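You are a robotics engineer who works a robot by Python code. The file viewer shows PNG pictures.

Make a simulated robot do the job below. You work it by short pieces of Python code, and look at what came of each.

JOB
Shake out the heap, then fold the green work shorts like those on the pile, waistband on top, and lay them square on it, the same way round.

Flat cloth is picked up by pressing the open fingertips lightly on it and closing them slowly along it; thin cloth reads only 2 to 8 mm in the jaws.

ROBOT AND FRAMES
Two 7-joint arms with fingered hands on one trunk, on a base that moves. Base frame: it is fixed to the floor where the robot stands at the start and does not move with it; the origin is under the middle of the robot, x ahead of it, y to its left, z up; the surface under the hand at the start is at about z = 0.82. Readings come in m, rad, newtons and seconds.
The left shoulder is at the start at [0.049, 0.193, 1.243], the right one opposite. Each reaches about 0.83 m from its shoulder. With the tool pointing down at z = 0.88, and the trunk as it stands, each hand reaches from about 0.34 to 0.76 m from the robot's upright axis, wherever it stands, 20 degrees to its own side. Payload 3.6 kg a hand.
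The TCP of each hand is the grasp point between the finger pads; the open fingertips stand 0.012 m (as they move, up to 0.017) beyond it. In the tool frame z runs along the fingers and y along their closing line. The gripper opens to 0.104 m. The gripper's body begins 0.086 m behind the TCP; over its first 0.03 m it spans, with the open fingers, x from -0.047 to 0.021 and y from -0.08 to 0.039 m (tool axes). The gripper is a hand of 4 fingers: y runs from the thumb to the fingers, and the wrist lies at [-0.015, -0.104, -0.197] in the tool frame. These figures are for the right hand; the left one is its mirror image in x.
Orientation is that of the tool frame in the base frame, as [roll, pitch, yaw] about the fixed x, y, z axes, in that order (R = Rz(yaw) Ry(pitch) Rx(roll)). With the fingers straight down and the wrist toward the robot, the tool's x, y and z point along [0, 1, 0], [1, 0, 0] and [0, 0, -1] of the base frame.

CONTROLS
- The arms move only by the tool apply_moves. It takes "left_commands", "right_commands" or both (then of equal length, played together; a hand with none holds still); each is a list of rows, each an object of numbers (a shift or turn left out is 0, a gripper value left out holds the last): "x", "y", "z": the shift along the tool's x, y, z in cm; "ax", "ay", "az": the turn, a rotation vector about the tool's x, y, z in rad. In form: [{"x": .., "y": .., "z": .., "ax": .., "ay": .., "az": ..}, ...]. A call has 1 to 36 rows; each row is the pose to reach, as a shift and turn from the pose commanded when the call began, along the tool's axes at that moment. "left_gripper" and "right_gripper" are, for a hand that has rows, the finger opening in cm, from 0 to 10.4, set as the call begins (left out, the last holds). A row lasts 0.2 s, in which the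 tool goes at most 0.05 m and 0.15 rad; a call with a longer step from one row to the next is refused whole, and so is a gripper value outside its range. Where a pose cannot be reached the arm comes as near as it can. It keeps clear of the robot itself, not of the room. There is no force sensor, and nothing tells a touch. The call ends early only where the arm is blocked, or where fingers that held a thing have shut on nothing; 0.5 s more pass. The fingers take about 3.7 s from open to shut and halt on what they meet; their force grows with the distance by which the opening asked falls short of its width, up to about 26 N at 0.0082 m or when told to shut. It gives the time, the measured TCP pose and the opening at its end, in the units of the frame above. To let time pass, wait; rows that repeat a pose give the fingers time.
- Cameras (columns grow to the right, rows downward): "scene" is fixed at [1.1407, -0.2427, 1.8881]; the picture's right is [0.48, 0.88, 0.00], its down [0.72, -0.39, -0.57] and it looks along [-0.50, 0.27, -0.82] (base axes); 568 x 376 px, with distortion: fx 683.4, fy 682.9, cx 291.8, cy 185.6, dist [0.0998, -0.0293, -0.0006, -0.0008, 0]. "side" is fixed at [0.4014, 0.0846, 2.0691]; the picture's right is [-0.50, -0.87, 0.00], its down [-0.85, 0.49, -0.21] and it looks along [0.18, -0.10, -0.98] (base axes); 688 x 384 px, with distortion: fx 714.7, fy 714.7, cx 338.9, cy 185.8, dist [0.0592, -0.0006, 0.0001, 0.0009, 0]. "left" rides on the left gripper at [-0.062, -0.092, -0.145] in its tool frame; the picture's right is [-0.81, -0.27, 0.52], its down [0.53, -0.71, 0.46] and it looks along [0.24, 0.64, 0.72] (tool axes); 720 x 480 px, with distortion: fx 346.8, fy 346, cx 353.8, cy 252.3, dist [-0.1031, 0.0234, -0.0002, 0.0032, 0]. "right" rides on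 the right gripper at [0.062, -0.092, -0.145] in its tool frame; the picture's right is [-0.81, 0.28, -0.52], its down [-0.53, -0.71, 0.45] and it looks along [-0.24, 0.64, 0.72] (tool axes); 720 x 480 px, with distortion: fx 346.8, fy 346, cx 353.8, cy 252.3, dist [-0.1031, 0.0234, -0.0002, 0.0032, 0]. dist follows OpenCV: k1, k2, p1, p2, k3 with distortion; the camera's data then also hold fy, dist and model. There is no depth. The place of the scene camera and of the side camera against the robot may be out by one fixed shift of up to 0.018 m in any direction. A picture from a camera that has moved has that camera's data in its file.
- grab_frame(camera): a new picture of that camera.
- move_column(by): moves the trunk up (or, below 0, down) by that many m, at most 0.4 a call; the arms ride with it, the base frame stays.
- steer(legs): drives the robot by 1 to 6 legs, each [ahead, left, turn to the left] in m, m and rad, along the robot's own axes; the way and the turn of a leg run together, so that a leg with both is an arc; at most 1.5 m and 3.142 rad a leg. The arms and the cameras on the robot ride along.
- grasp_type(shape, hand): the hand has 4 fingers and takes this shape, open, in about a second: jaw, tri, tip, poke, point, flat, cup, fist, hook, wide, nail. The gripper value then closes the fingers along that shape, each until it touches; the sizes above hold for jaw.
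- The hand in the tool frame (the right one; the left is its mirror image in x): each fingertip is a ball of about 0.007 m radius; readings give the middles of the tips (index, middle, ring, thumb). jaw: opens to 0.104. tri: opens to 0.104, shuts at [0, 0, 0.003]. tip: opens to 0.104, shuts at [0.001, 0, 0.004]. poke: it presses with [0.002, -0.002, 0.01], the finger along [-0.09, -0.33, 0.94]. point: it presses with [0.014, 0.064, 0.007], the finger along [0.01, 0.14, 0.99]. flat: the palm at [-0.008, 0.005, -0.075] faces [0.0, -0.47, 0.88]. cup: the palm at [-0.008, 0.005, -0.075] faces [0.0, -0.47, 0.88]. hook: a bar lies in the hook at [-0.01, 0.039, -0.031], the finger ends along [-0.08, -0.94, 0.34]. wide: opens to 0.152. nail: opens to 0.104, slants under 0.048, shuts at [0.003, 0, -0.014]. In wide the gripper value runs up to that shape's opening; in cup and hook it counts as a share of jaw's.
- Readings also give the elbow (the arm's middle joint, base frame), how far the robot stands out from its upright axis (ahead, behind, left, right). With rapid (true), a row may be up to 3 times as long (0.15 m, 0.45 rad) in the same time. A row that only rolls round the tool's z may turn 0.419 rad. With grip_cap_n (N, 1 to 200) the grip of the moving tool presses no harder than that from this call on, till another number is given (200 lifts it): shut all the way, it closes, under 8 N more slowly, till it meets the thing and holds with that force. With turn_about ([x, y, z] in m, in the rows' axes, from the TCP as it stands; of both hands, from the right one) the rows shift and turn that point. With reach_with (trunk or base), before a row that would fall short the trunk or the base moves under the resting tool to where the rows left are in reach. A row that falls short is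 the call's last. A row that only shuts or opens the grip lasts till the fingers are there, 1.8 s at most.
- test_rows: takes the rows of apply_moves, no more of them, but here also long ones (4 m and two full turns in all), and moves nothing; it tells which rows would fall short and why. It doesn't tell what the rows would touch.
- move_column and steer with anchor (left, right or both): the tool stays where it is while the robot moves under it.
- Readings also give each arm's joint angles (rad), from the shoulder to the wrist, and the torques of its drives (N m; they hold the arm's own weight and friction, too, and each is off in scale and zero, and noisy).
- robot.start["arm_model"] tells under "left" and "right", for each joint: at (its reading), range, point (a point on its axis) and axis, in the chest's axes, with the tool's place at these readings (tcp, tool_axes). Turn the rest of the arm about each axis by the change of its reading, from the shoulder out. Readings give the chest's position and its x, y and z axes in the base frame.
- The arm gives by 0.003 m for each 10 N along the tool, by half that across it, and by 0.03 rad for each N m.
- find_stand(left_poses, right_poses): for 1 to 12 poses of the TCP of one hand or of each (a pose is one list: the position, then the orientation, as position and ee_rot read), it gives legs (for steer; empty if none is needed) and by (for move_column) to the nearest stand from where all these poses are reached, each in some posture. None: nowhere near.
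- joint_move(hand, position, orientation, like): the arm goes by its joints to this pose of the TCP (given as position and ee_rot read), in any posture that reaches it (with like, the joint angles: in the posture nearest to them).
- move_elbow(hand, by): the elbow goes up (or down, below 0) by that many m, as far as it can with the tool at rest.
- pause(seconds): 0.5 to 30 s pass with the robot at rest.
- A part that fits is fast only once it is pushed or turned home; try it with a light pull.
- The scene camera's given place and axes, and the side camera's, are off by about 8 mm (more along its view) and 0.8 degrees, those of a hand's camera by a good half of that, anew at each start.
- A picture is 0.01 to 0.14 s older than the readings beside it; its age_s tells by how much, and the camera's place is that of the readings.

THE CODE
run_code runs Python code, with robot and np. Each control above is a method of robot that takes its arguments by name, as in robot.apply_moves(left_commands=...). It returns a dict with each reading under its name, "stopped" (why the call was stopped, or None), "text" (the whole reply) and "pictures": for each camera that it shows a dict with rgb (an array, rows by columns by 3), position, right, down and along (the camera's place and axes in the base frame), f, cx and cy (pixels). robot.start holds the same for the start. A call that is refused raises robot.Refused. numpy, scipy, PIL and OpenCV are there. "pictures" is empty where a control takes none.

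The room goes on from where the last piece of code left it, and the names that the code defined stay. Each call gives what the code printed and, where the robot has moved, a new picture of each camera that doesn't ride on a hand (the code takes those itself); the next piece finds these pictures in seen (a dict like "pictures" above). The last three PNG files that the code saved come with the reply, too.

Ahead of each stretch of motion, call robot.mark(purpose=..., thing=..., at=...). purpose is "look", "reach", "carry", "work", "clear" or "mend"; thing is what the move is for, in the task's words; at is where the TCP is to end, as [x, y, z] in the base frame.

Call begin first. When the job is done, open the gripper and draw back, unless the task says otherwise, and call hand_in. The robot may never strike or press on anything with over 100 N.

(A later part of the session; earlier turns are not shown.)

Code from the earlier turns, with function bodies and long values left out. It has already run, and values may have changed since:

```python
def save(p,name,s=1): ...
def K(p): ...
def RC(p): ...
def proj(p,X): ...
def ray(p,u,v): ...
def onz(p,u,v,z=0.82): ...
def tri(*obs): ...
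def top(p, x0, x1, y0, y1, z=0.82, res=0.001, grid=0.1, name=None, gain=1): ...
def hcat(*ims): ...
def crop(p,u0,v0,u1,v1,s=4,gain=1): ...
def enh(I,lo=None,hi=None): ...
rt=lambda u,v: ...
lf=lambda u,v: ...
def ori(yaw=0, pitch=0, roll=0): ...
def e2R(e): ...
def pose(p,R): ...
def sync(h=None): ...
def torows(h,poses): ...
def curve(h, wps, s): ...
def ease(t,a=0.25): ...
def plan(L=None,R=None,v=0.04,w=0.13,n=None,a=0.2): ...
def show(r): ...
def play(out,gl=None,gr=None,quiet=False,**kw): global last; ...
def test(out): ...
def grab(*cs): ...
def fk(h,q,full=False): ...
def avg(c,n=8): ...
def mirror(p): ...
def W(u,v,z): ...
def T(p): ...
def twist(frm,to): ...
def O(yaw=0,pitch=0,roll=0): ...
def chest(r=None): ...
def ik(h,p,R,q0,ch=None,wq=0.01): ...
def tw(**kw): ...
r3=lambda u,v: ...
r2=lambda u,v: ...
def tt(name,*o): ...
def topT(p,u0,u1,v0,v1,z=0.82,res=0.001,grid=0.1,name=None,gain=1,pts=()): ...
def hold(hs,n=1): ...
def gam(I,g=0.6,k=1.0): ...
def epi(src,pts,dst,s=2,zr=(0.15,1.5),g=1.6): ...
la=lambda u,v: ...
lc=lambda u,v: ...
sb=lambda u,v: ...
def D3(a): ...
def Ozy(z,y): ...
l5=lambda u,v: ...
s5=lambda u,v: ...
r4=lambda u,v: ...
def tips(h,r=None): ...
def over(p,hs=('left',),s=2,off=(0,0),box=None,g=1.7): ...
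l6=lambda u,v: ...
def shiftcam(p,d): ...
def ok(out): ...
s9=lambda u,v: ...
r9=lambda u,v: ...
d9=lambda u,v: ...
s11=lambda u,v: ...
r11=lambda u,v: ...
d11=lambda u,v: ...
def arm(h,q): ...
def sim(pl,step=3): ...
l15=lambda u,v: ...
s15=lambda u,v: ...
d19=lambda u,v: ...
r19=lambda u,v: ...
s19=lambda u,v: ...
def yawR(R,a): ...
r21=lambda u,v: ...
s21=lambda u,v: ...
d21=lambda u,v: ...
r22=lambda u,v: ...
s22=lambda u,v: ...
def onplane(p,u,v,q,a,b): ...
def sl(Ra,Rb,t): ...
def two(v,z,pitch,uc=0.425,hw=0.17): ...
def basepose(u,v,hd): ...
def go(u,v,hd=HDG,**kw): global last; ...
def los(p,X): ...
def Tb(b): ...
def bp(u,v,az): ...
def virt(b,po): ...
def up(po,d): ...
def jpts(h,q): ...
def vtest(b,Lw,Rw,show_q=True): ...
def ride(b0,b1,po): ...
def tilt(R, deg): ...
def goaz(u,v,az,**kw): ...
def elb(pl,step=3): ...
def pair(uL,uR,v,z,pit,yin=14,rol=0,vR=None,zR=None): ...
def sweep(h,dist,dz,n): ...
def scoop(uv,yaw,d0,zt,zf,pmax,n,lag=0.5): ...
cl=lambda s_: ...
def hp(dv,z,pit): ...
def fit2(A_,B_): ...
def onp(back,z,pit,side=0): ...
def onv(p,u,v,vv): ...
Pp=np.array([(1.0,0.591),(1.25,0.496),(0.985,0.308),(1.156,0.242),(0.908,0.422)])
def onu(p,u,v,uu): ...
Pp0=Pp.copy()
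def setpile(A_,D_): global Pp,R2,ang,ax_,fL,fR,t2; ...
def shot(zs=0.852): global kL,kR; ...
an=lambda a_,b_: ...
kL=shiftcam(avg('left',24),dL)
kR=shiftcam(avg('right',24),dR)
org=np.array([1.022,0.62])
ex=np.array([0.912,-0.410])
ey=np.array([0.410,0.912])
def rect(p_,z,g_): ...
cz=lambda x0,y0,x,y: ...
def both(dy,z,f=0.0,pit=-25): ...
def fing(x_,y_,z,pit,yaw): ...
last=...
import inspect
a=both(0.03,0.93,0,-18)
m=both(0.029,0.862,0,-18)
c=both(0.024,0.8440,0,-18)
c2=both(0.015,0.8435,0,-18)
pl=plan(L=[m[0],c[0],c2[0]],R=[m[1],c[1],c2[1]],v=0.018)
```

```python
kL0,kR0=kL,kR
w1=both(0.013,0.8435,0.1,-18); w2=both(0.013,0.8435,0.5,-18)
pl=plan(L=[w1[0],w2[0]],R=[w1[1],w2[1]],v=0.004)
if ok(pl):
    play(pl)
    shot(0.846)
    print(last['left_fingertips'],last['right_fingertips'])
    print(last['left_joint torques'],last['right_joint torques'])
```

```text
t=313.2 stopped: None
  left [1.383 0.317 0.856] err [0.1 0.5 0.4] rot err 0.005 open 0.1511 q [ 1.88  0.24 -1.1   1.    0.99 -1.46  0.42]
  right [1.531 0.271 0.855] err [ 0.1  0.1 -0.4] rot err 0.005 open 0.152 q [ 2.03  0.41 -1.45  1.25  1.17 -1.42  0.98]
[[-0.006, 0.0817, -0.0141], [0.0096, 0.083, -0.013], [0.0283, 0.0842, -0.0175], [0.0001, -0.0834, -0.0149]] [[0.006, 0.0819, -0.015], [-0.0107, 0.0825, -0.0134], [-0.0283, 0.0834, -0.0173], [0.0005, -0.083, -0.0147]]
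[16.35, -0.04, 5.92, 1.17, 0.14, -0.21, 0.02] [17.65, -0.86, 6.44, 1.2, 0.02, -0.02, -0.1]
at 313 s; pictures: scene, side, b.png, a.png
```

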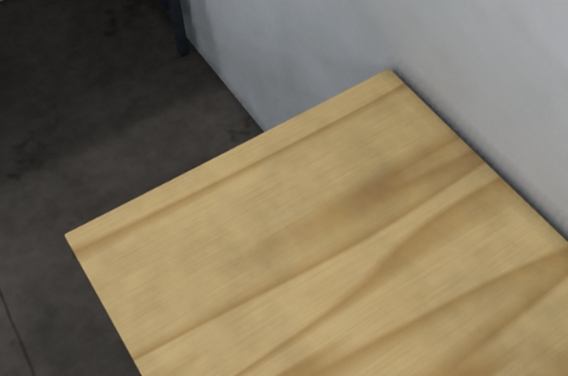

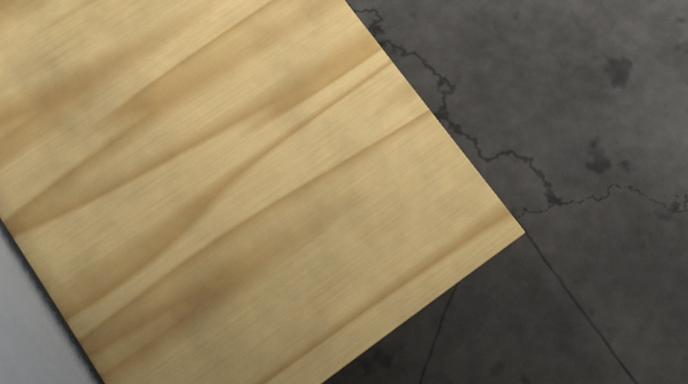

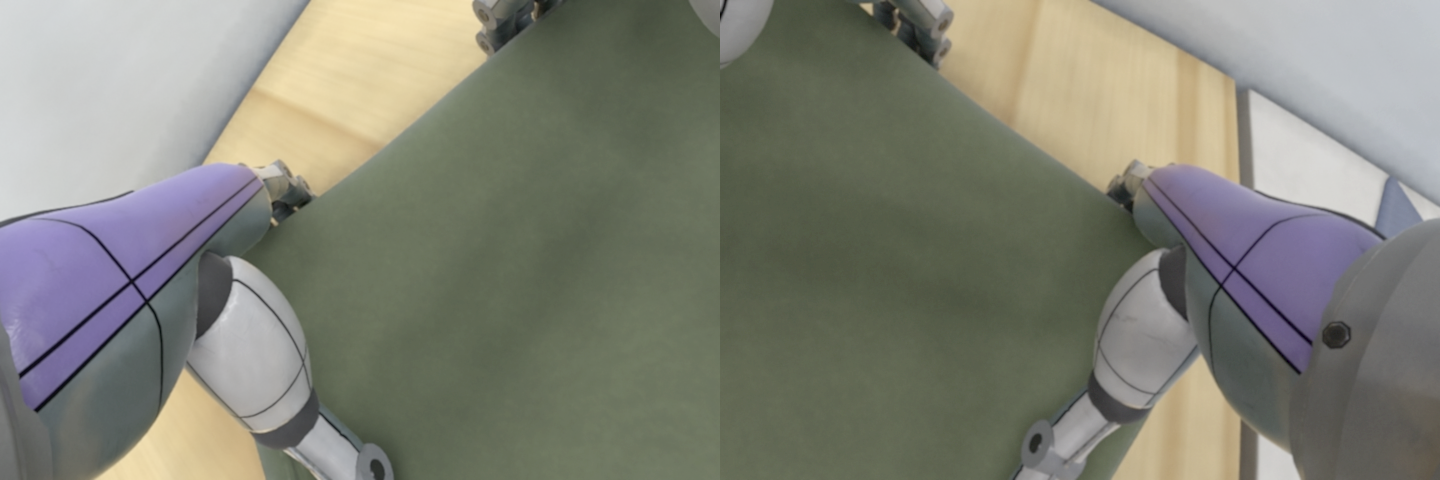

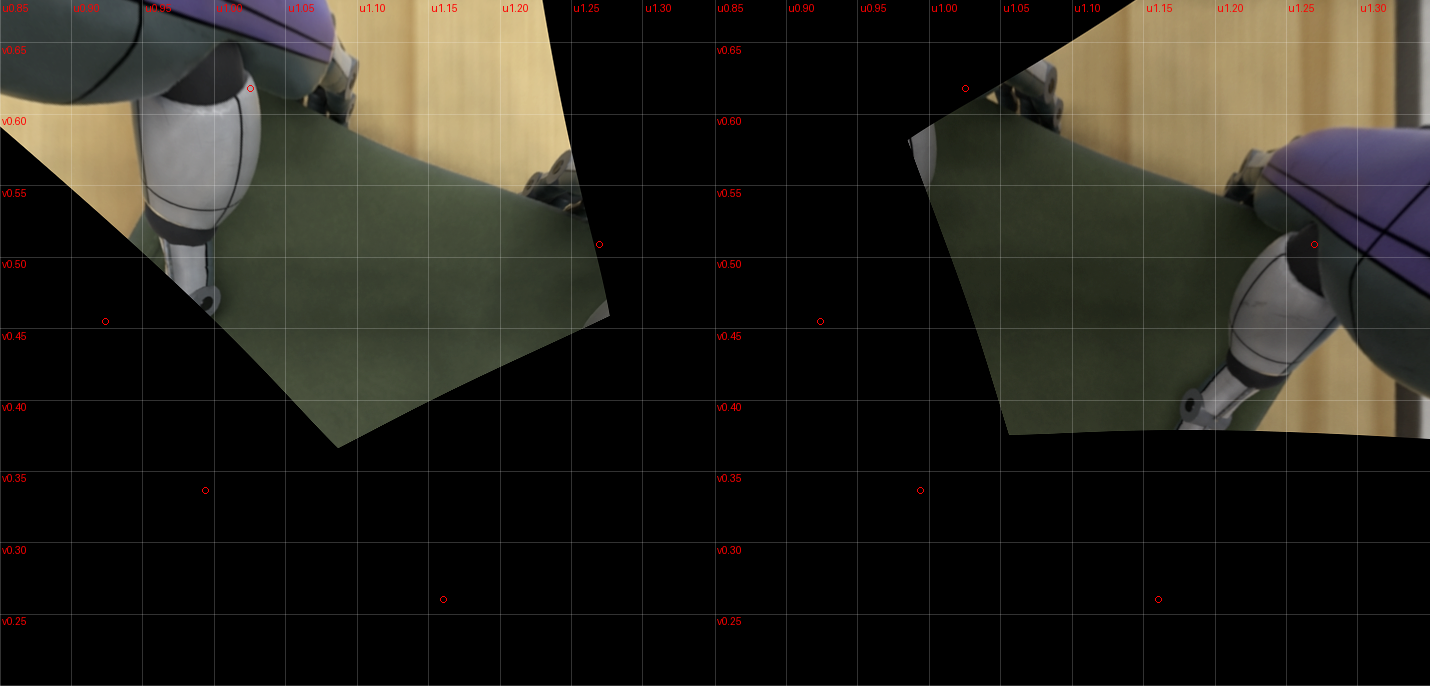

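```python
from PIL import Image
def vcat(*ims):
    w=max(i.width for i in ims); o=Image.new('RGB',(w,sum(i.height for i in ims))); y=0
    for i in ims: o.paste(i,(0,y)); y+=i.height
    return o
vcat(hcat(gam(crop(kL0,230,0,620,290,2),0.7,1.5),gam(crop(kR0,100,0,470,290,2),0.6,2.0)),hcat(gam(crop(kL,230,0,620,290,2),0.7,1.5),gam(crop(kR,100,0,470,290,2),0.6,2.0))).save('a.png')
def sil(p,cols,z):
    im=p['rgb'].astype(float); out=[]
    for c_ in cols:
        col=im[:,c_-1:c_+2].mean(1); g=col[:,0]  # red channel
        # search from below for first wood pixel
        for r_ in range(300,0,-1):
            if col[r_,0]>1.08*col[r_,1] and col[r_,0]>1.3*col[r_,2]:
                q=T(onz(p,c_,r_+0.5,z))[:2]-org; out.append((round(q@ex,4),round(q@ey,4))); break
    return out
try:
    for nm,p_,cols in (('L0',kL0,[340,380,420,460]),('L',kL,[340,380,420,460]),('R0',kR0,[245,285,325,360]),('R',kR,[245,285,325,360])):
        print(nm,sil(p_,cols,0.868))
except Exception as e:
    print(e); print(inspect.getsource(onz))
```

```text
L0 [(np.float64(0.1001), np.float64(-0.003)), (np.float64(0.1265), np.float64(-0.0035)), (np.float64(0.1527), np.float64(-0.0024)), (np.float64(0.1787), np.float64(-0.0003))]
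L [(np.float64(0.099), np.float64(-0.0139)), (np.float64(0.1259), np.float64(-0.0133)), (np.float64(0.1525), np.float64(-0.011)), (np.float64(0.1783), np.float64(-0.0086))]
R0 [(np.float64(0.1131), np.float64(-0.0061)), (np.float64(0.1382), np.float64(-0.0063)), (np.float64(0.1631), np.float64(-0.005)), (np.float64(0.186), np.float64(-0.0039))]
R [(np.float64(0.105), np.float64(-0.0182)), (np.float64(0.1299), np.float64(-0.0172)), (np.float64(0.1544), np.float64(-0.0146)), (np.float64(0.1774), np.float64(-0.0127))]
at 313 s; pictures: a.png
```

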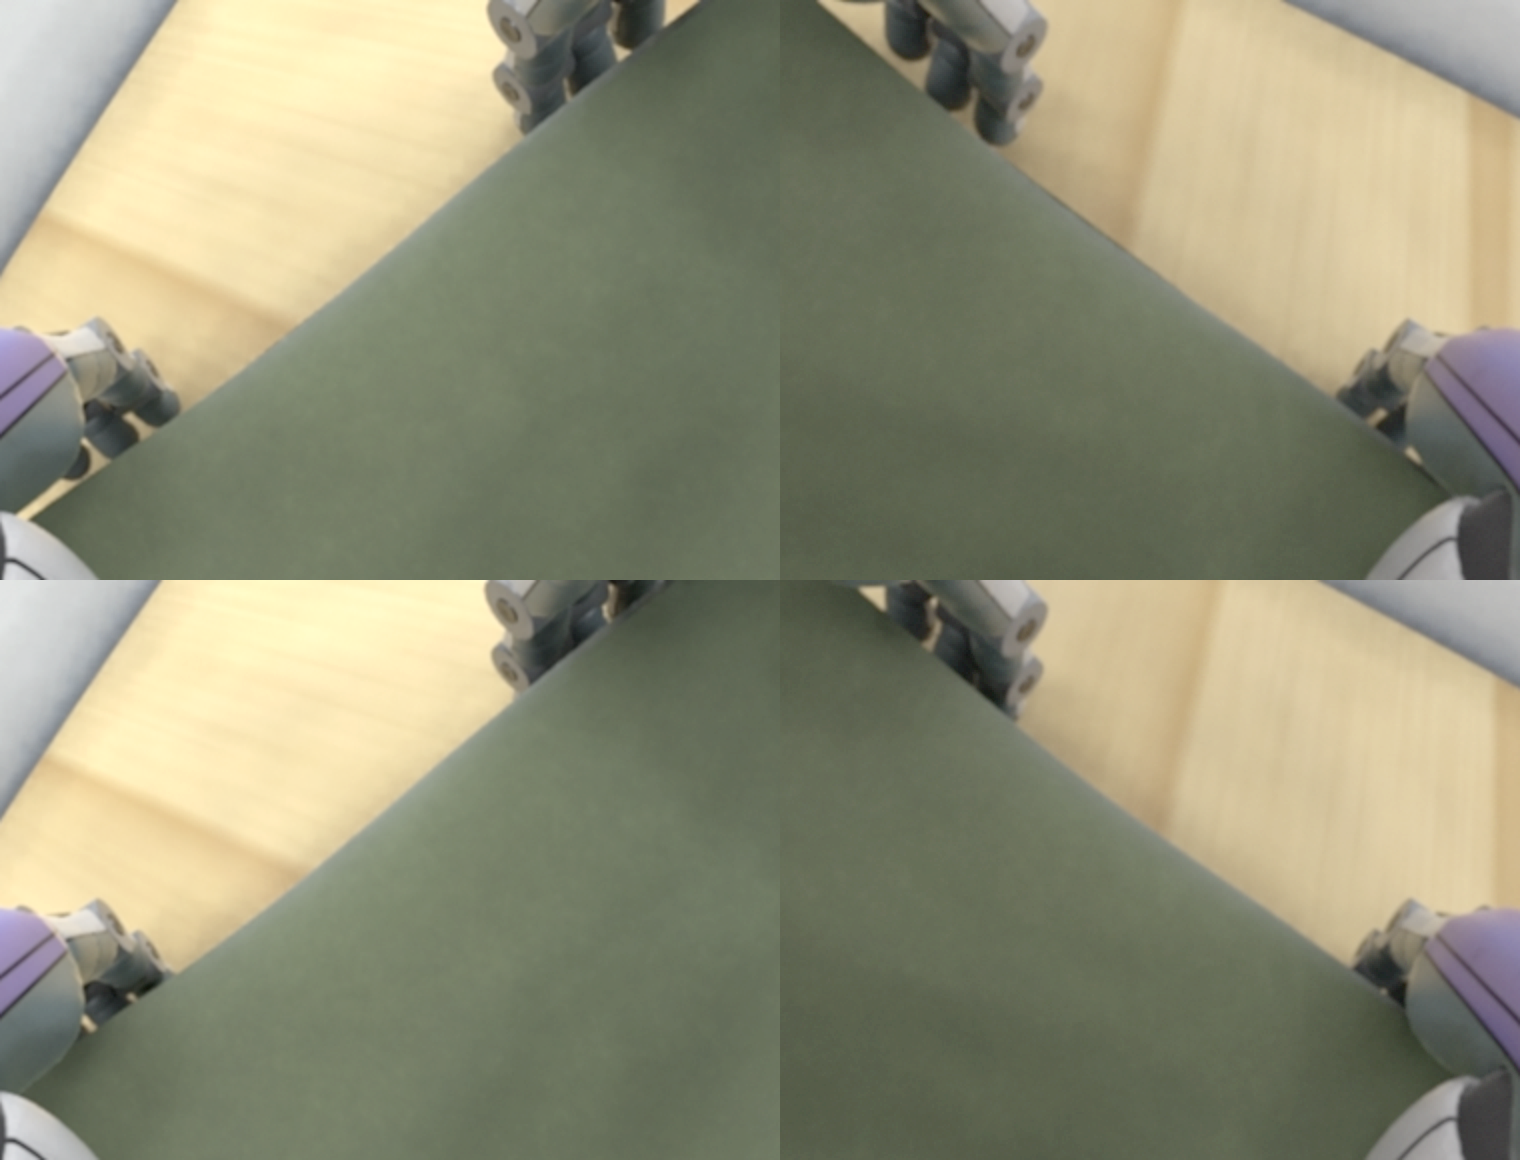

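```python
w3=both(0.011,0.8440,1.0,-18)
pl=plan(L=[w3[0]],R=[w3[1]],v=0.004)
if ok(pl):
    play(pl)
    shot(0.846)
    for nm,p_,cols in (('L',kL,[340,380,420,460]),('R',kR,[245,285,325,360])):
        print(nm,np.array(sil(p_,cols,0.868)).tolist())
    print(last['left_fingertips'],last['right_fingertips'])
    o1=both(0.030,0.850,1.0,-18); o2=both(0.034,0.885,1.0,-18); o3=both(0.030,0.95,1.0,-18)
    robot.mark(purpose='clear',thing='pile with the folded shorts',at=[float(x) for x in o3[0][0]])
    pl=plan(L=[o1[0],o2[0],o3[0]],R=[o1[1],o2[1],o3[1]],v=0.022)
    if ok(pl):
        play(pl)
        Pp_slid=Pp.copy(); Pp=Pp0.copy()
        shot(0.852)
```

```text
t=314.7 stopped: None
  left [1.375 0.301 0.856] err [0.1 0.6 0.1] rot err 0.005 open 0.1513 q [ 1.85  0.3  -1.09  1.13  0.98 -1.5   0.5 ]
  right [1.523 0.26  0.856] err [ 0.3 -0.3 -0.2] rot err 0.007 open 0.1516 q [ 2.02  0.43 -1.45  1.32  1.17 -1.43  1.  ]
L [[0.0962, -0.0274], [0.1232, -0.0262], [0.1498, -0.0233], [0.176, -0.0198]]
R [[0.0987, -0.0317], [0.1237, -0.03], [0.1486, -0.0271], [0.1713, -0.0241]]
[[-0.0063, 0.0832, -0.0142], [0.0108, 0.0835, -0.013], [0.0283, 0.0842, -0.0175], [0.0001, -0.0834, -0.0149]] [[0.0053, 0.0815, -0.0147], [-0.0107, 0.0825, -0.0134], [-0.0283, 0.0834, -0.0173], [0.0005, -0.083, -0.0147]]
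t=316.6 stopped: None
  left [1.38  0.318 0.963] err [-0.2 -0.4  0.8] rot err 0.006 open 0.1515 q [ 2.07  0.21 -1.05  0.93  1.06 -1.63  0.41]
  right [1.529 0.278 0.962] err [-0.1 -0.7  0.4] rot err 0.003 open 0.1518 q [ 2.2   0.37 -1.38  1.17  1.28 -1.58  0.87]
at 317 s; pictures: scene, side, b.png, a.png
```

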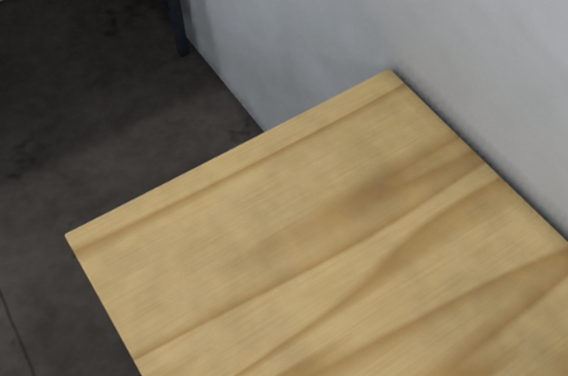

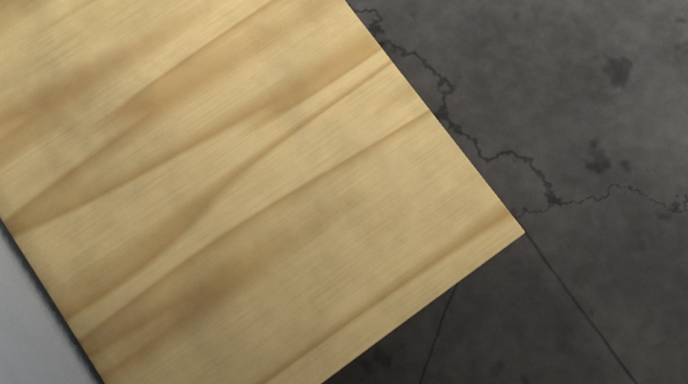

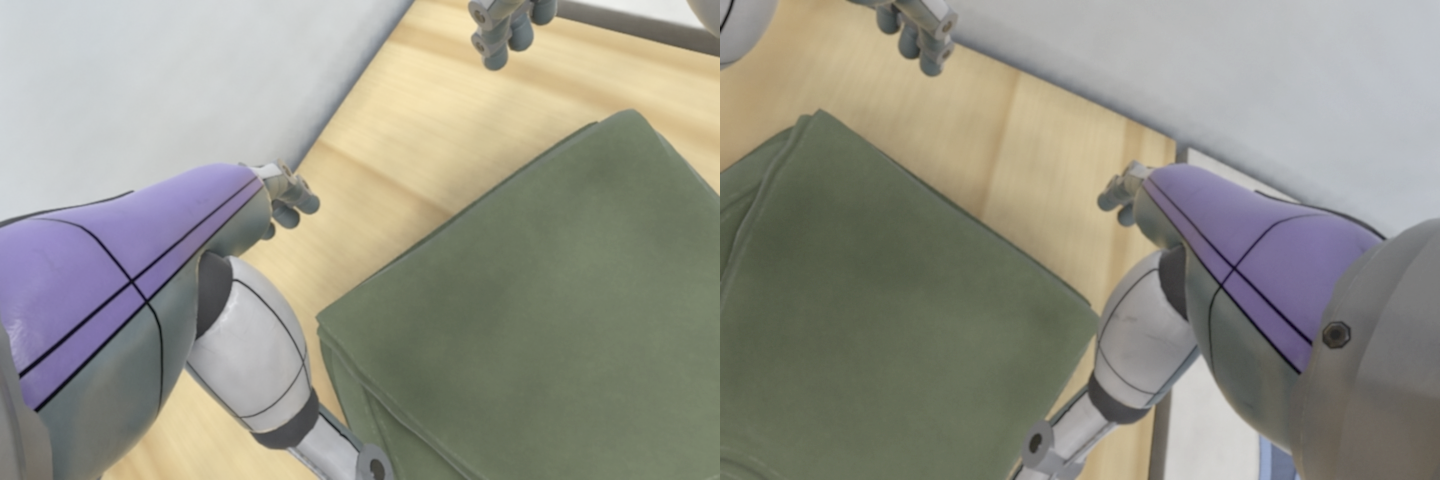

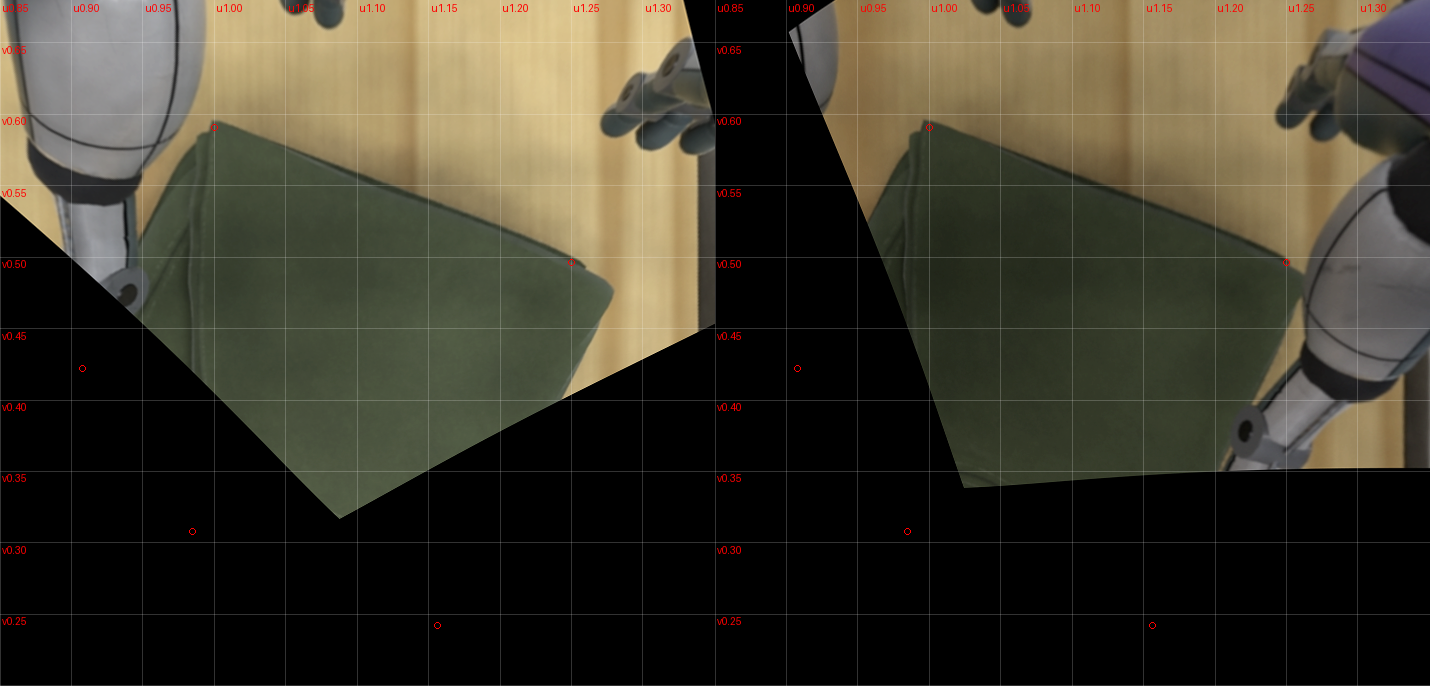

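```python
hl=(W(0.947,0.434,1.069),e2R([-3.138,-0.002,2.763])); hr=(W(1.205,0.318,1.069),e2R([-3.142,0.0,2.904]))
robot.mark(purpose='clear',thing='pile with the folded shorts',at=[float(x) for x in W(0.887,0.204,1.069)])
pl=plan(L=[hl],R=[hr],v=0.04)
if ok(pl):
    elb(pl)
    play(pl)
    last=robot.steer(legs=[[-0.23,0,0]]); sync()
    print(last['stopped'],last['robot x, y, heading'],[np.round(T(np.array(last[h+'_position'])),3) for h in ('left','right')])
    shot(0.852)
```

```text
left elbow min z [0.709 0.28  1.083] end [0.674 0.268 1.087] q [ 2.02  0.68 -0.83  1.82  1.16 -1.76  0.65] e 0.000
right elbow min z [1.334 0.165 1.124] end [1.419 0.082 1.159] q [ 2.36  0.79 -1.24  2.07  1.29 -1.8   1.3 ] e 0.000
t=318.4 stopped: None
  left [1.295 0.224 1.069] err [-0.2 -0.1  0.1] rot err 0.004 open 0.1515 q [ 2.01  0.68 -0.82  1.82  1.16 -1.77  0.65]
  right [1.563 0.132 1.069] err [ 0.1 -1.1  0.2] rot err 0.004 open 0.1518 q [ 2.36  0.79 -1.24  2.07  1.29 -1.8   1.3 ]
None [1.3438, -0.5819, 1.456] [array([0.897, 0.208, 1.07 ]), array([1.155, 0.092, 1.069])]
at 320 s; pictures: scene, side, b.png, a.png
```

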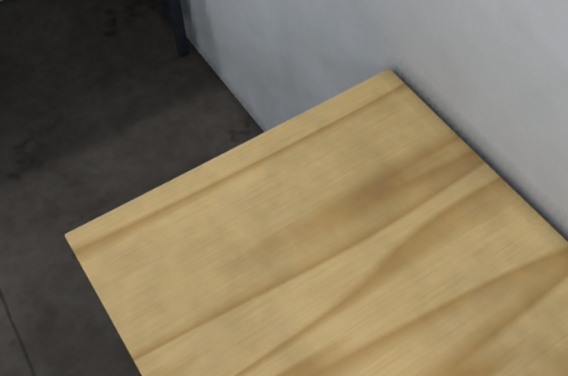

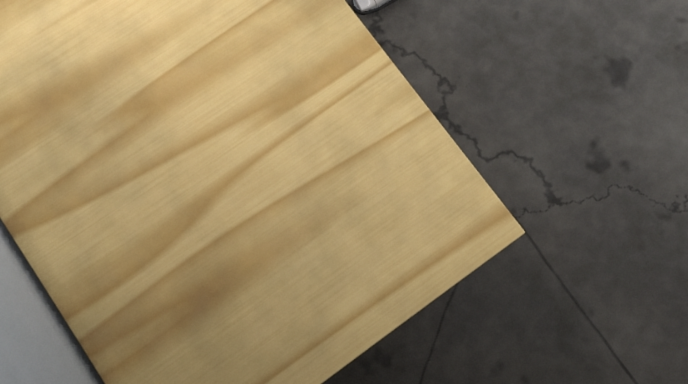

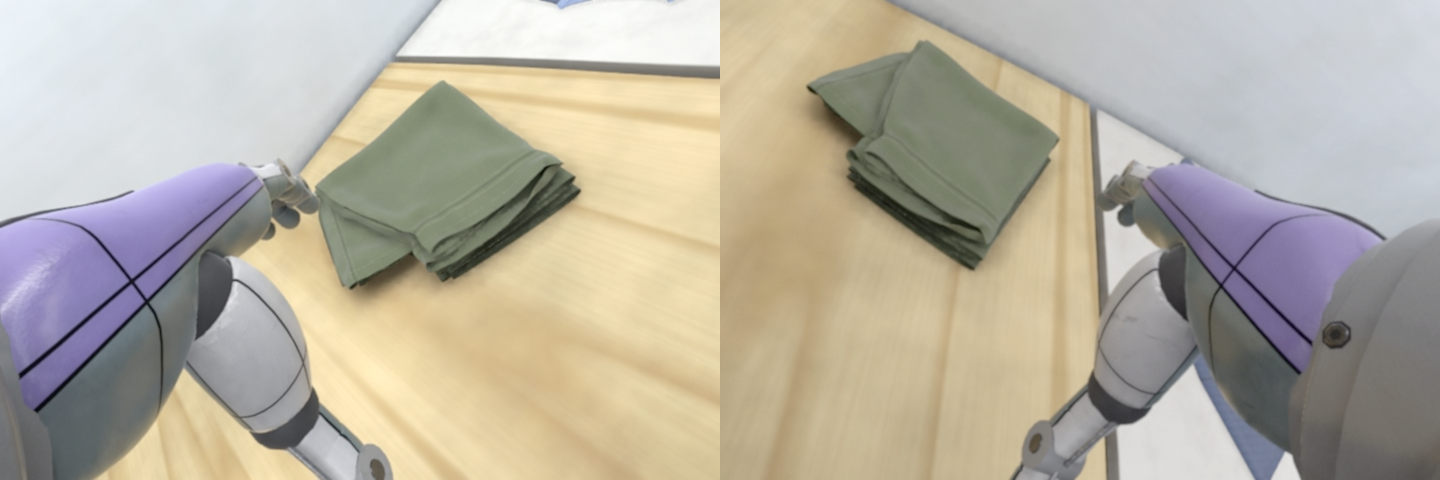

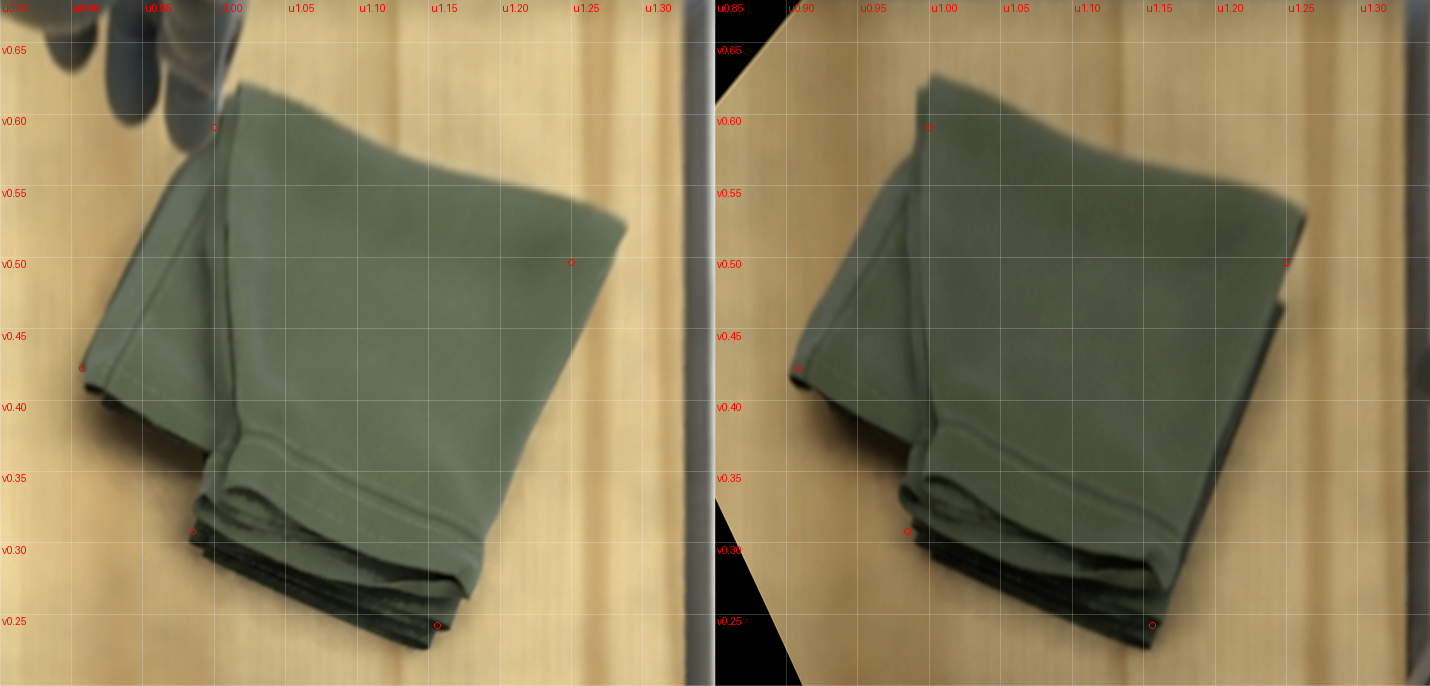

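```python
kLn=avg('left',8); kRn=avg('right',8)
hcat(gam(crop(kLn,300,60,600,310,3),0.65,1.4),gam(crop(kRn,70,25,360,275,3),0.55,1.9)).save('a.png')
print(np.abs(kLn['rgb'].astype(float)-kL['rgb']).mean(), last['left_opening'], last['right_opening'])
```

```text
2.23375675154321 0.1515 0.1518
at 320 s; pictures: a.png
```

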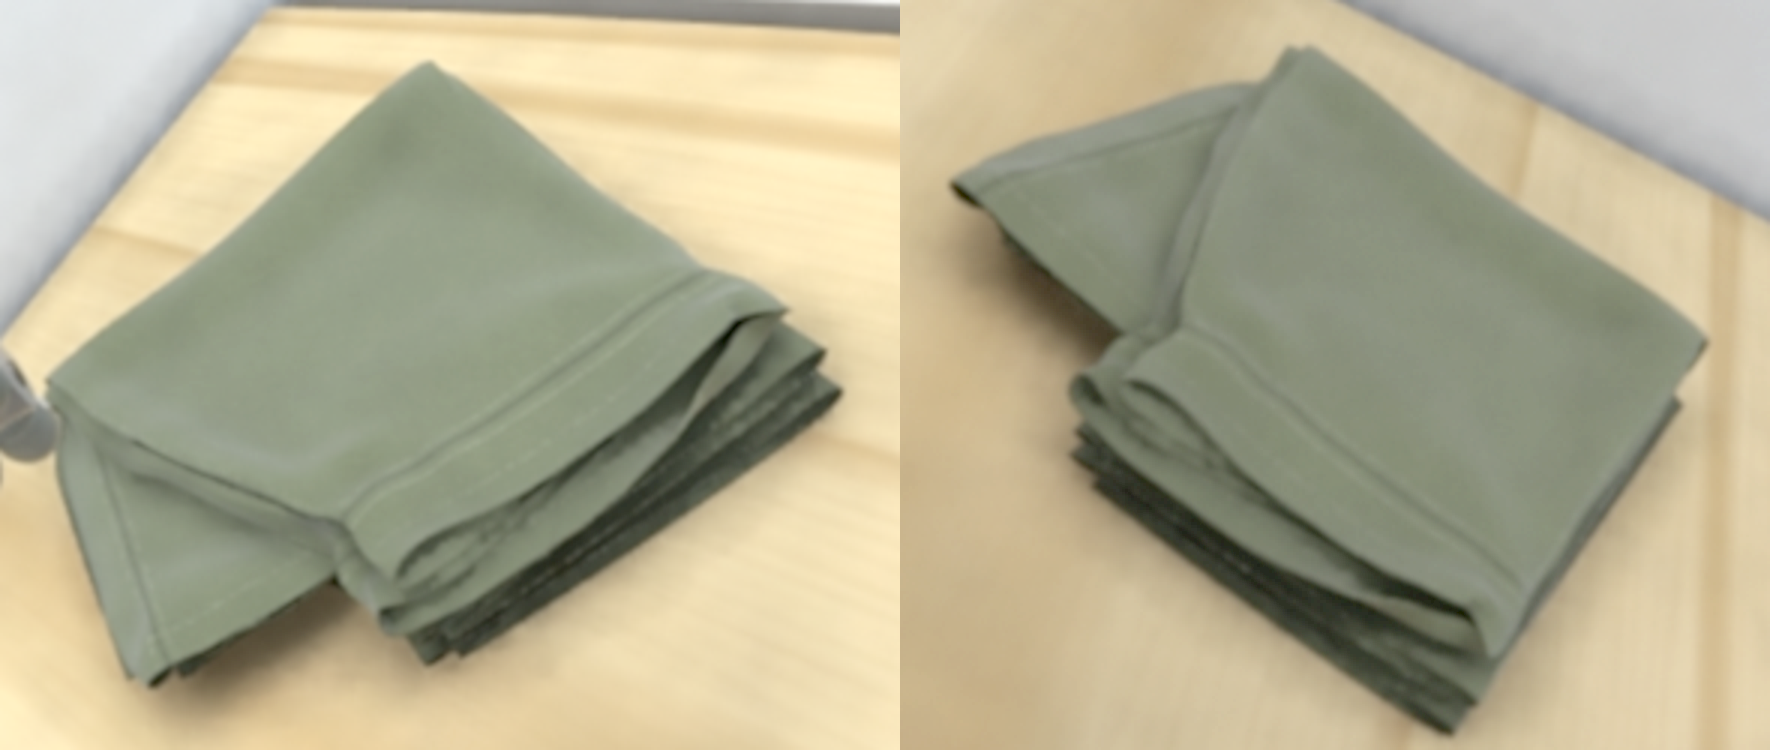

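Request:
hand_in()

```text
Handed in.
```

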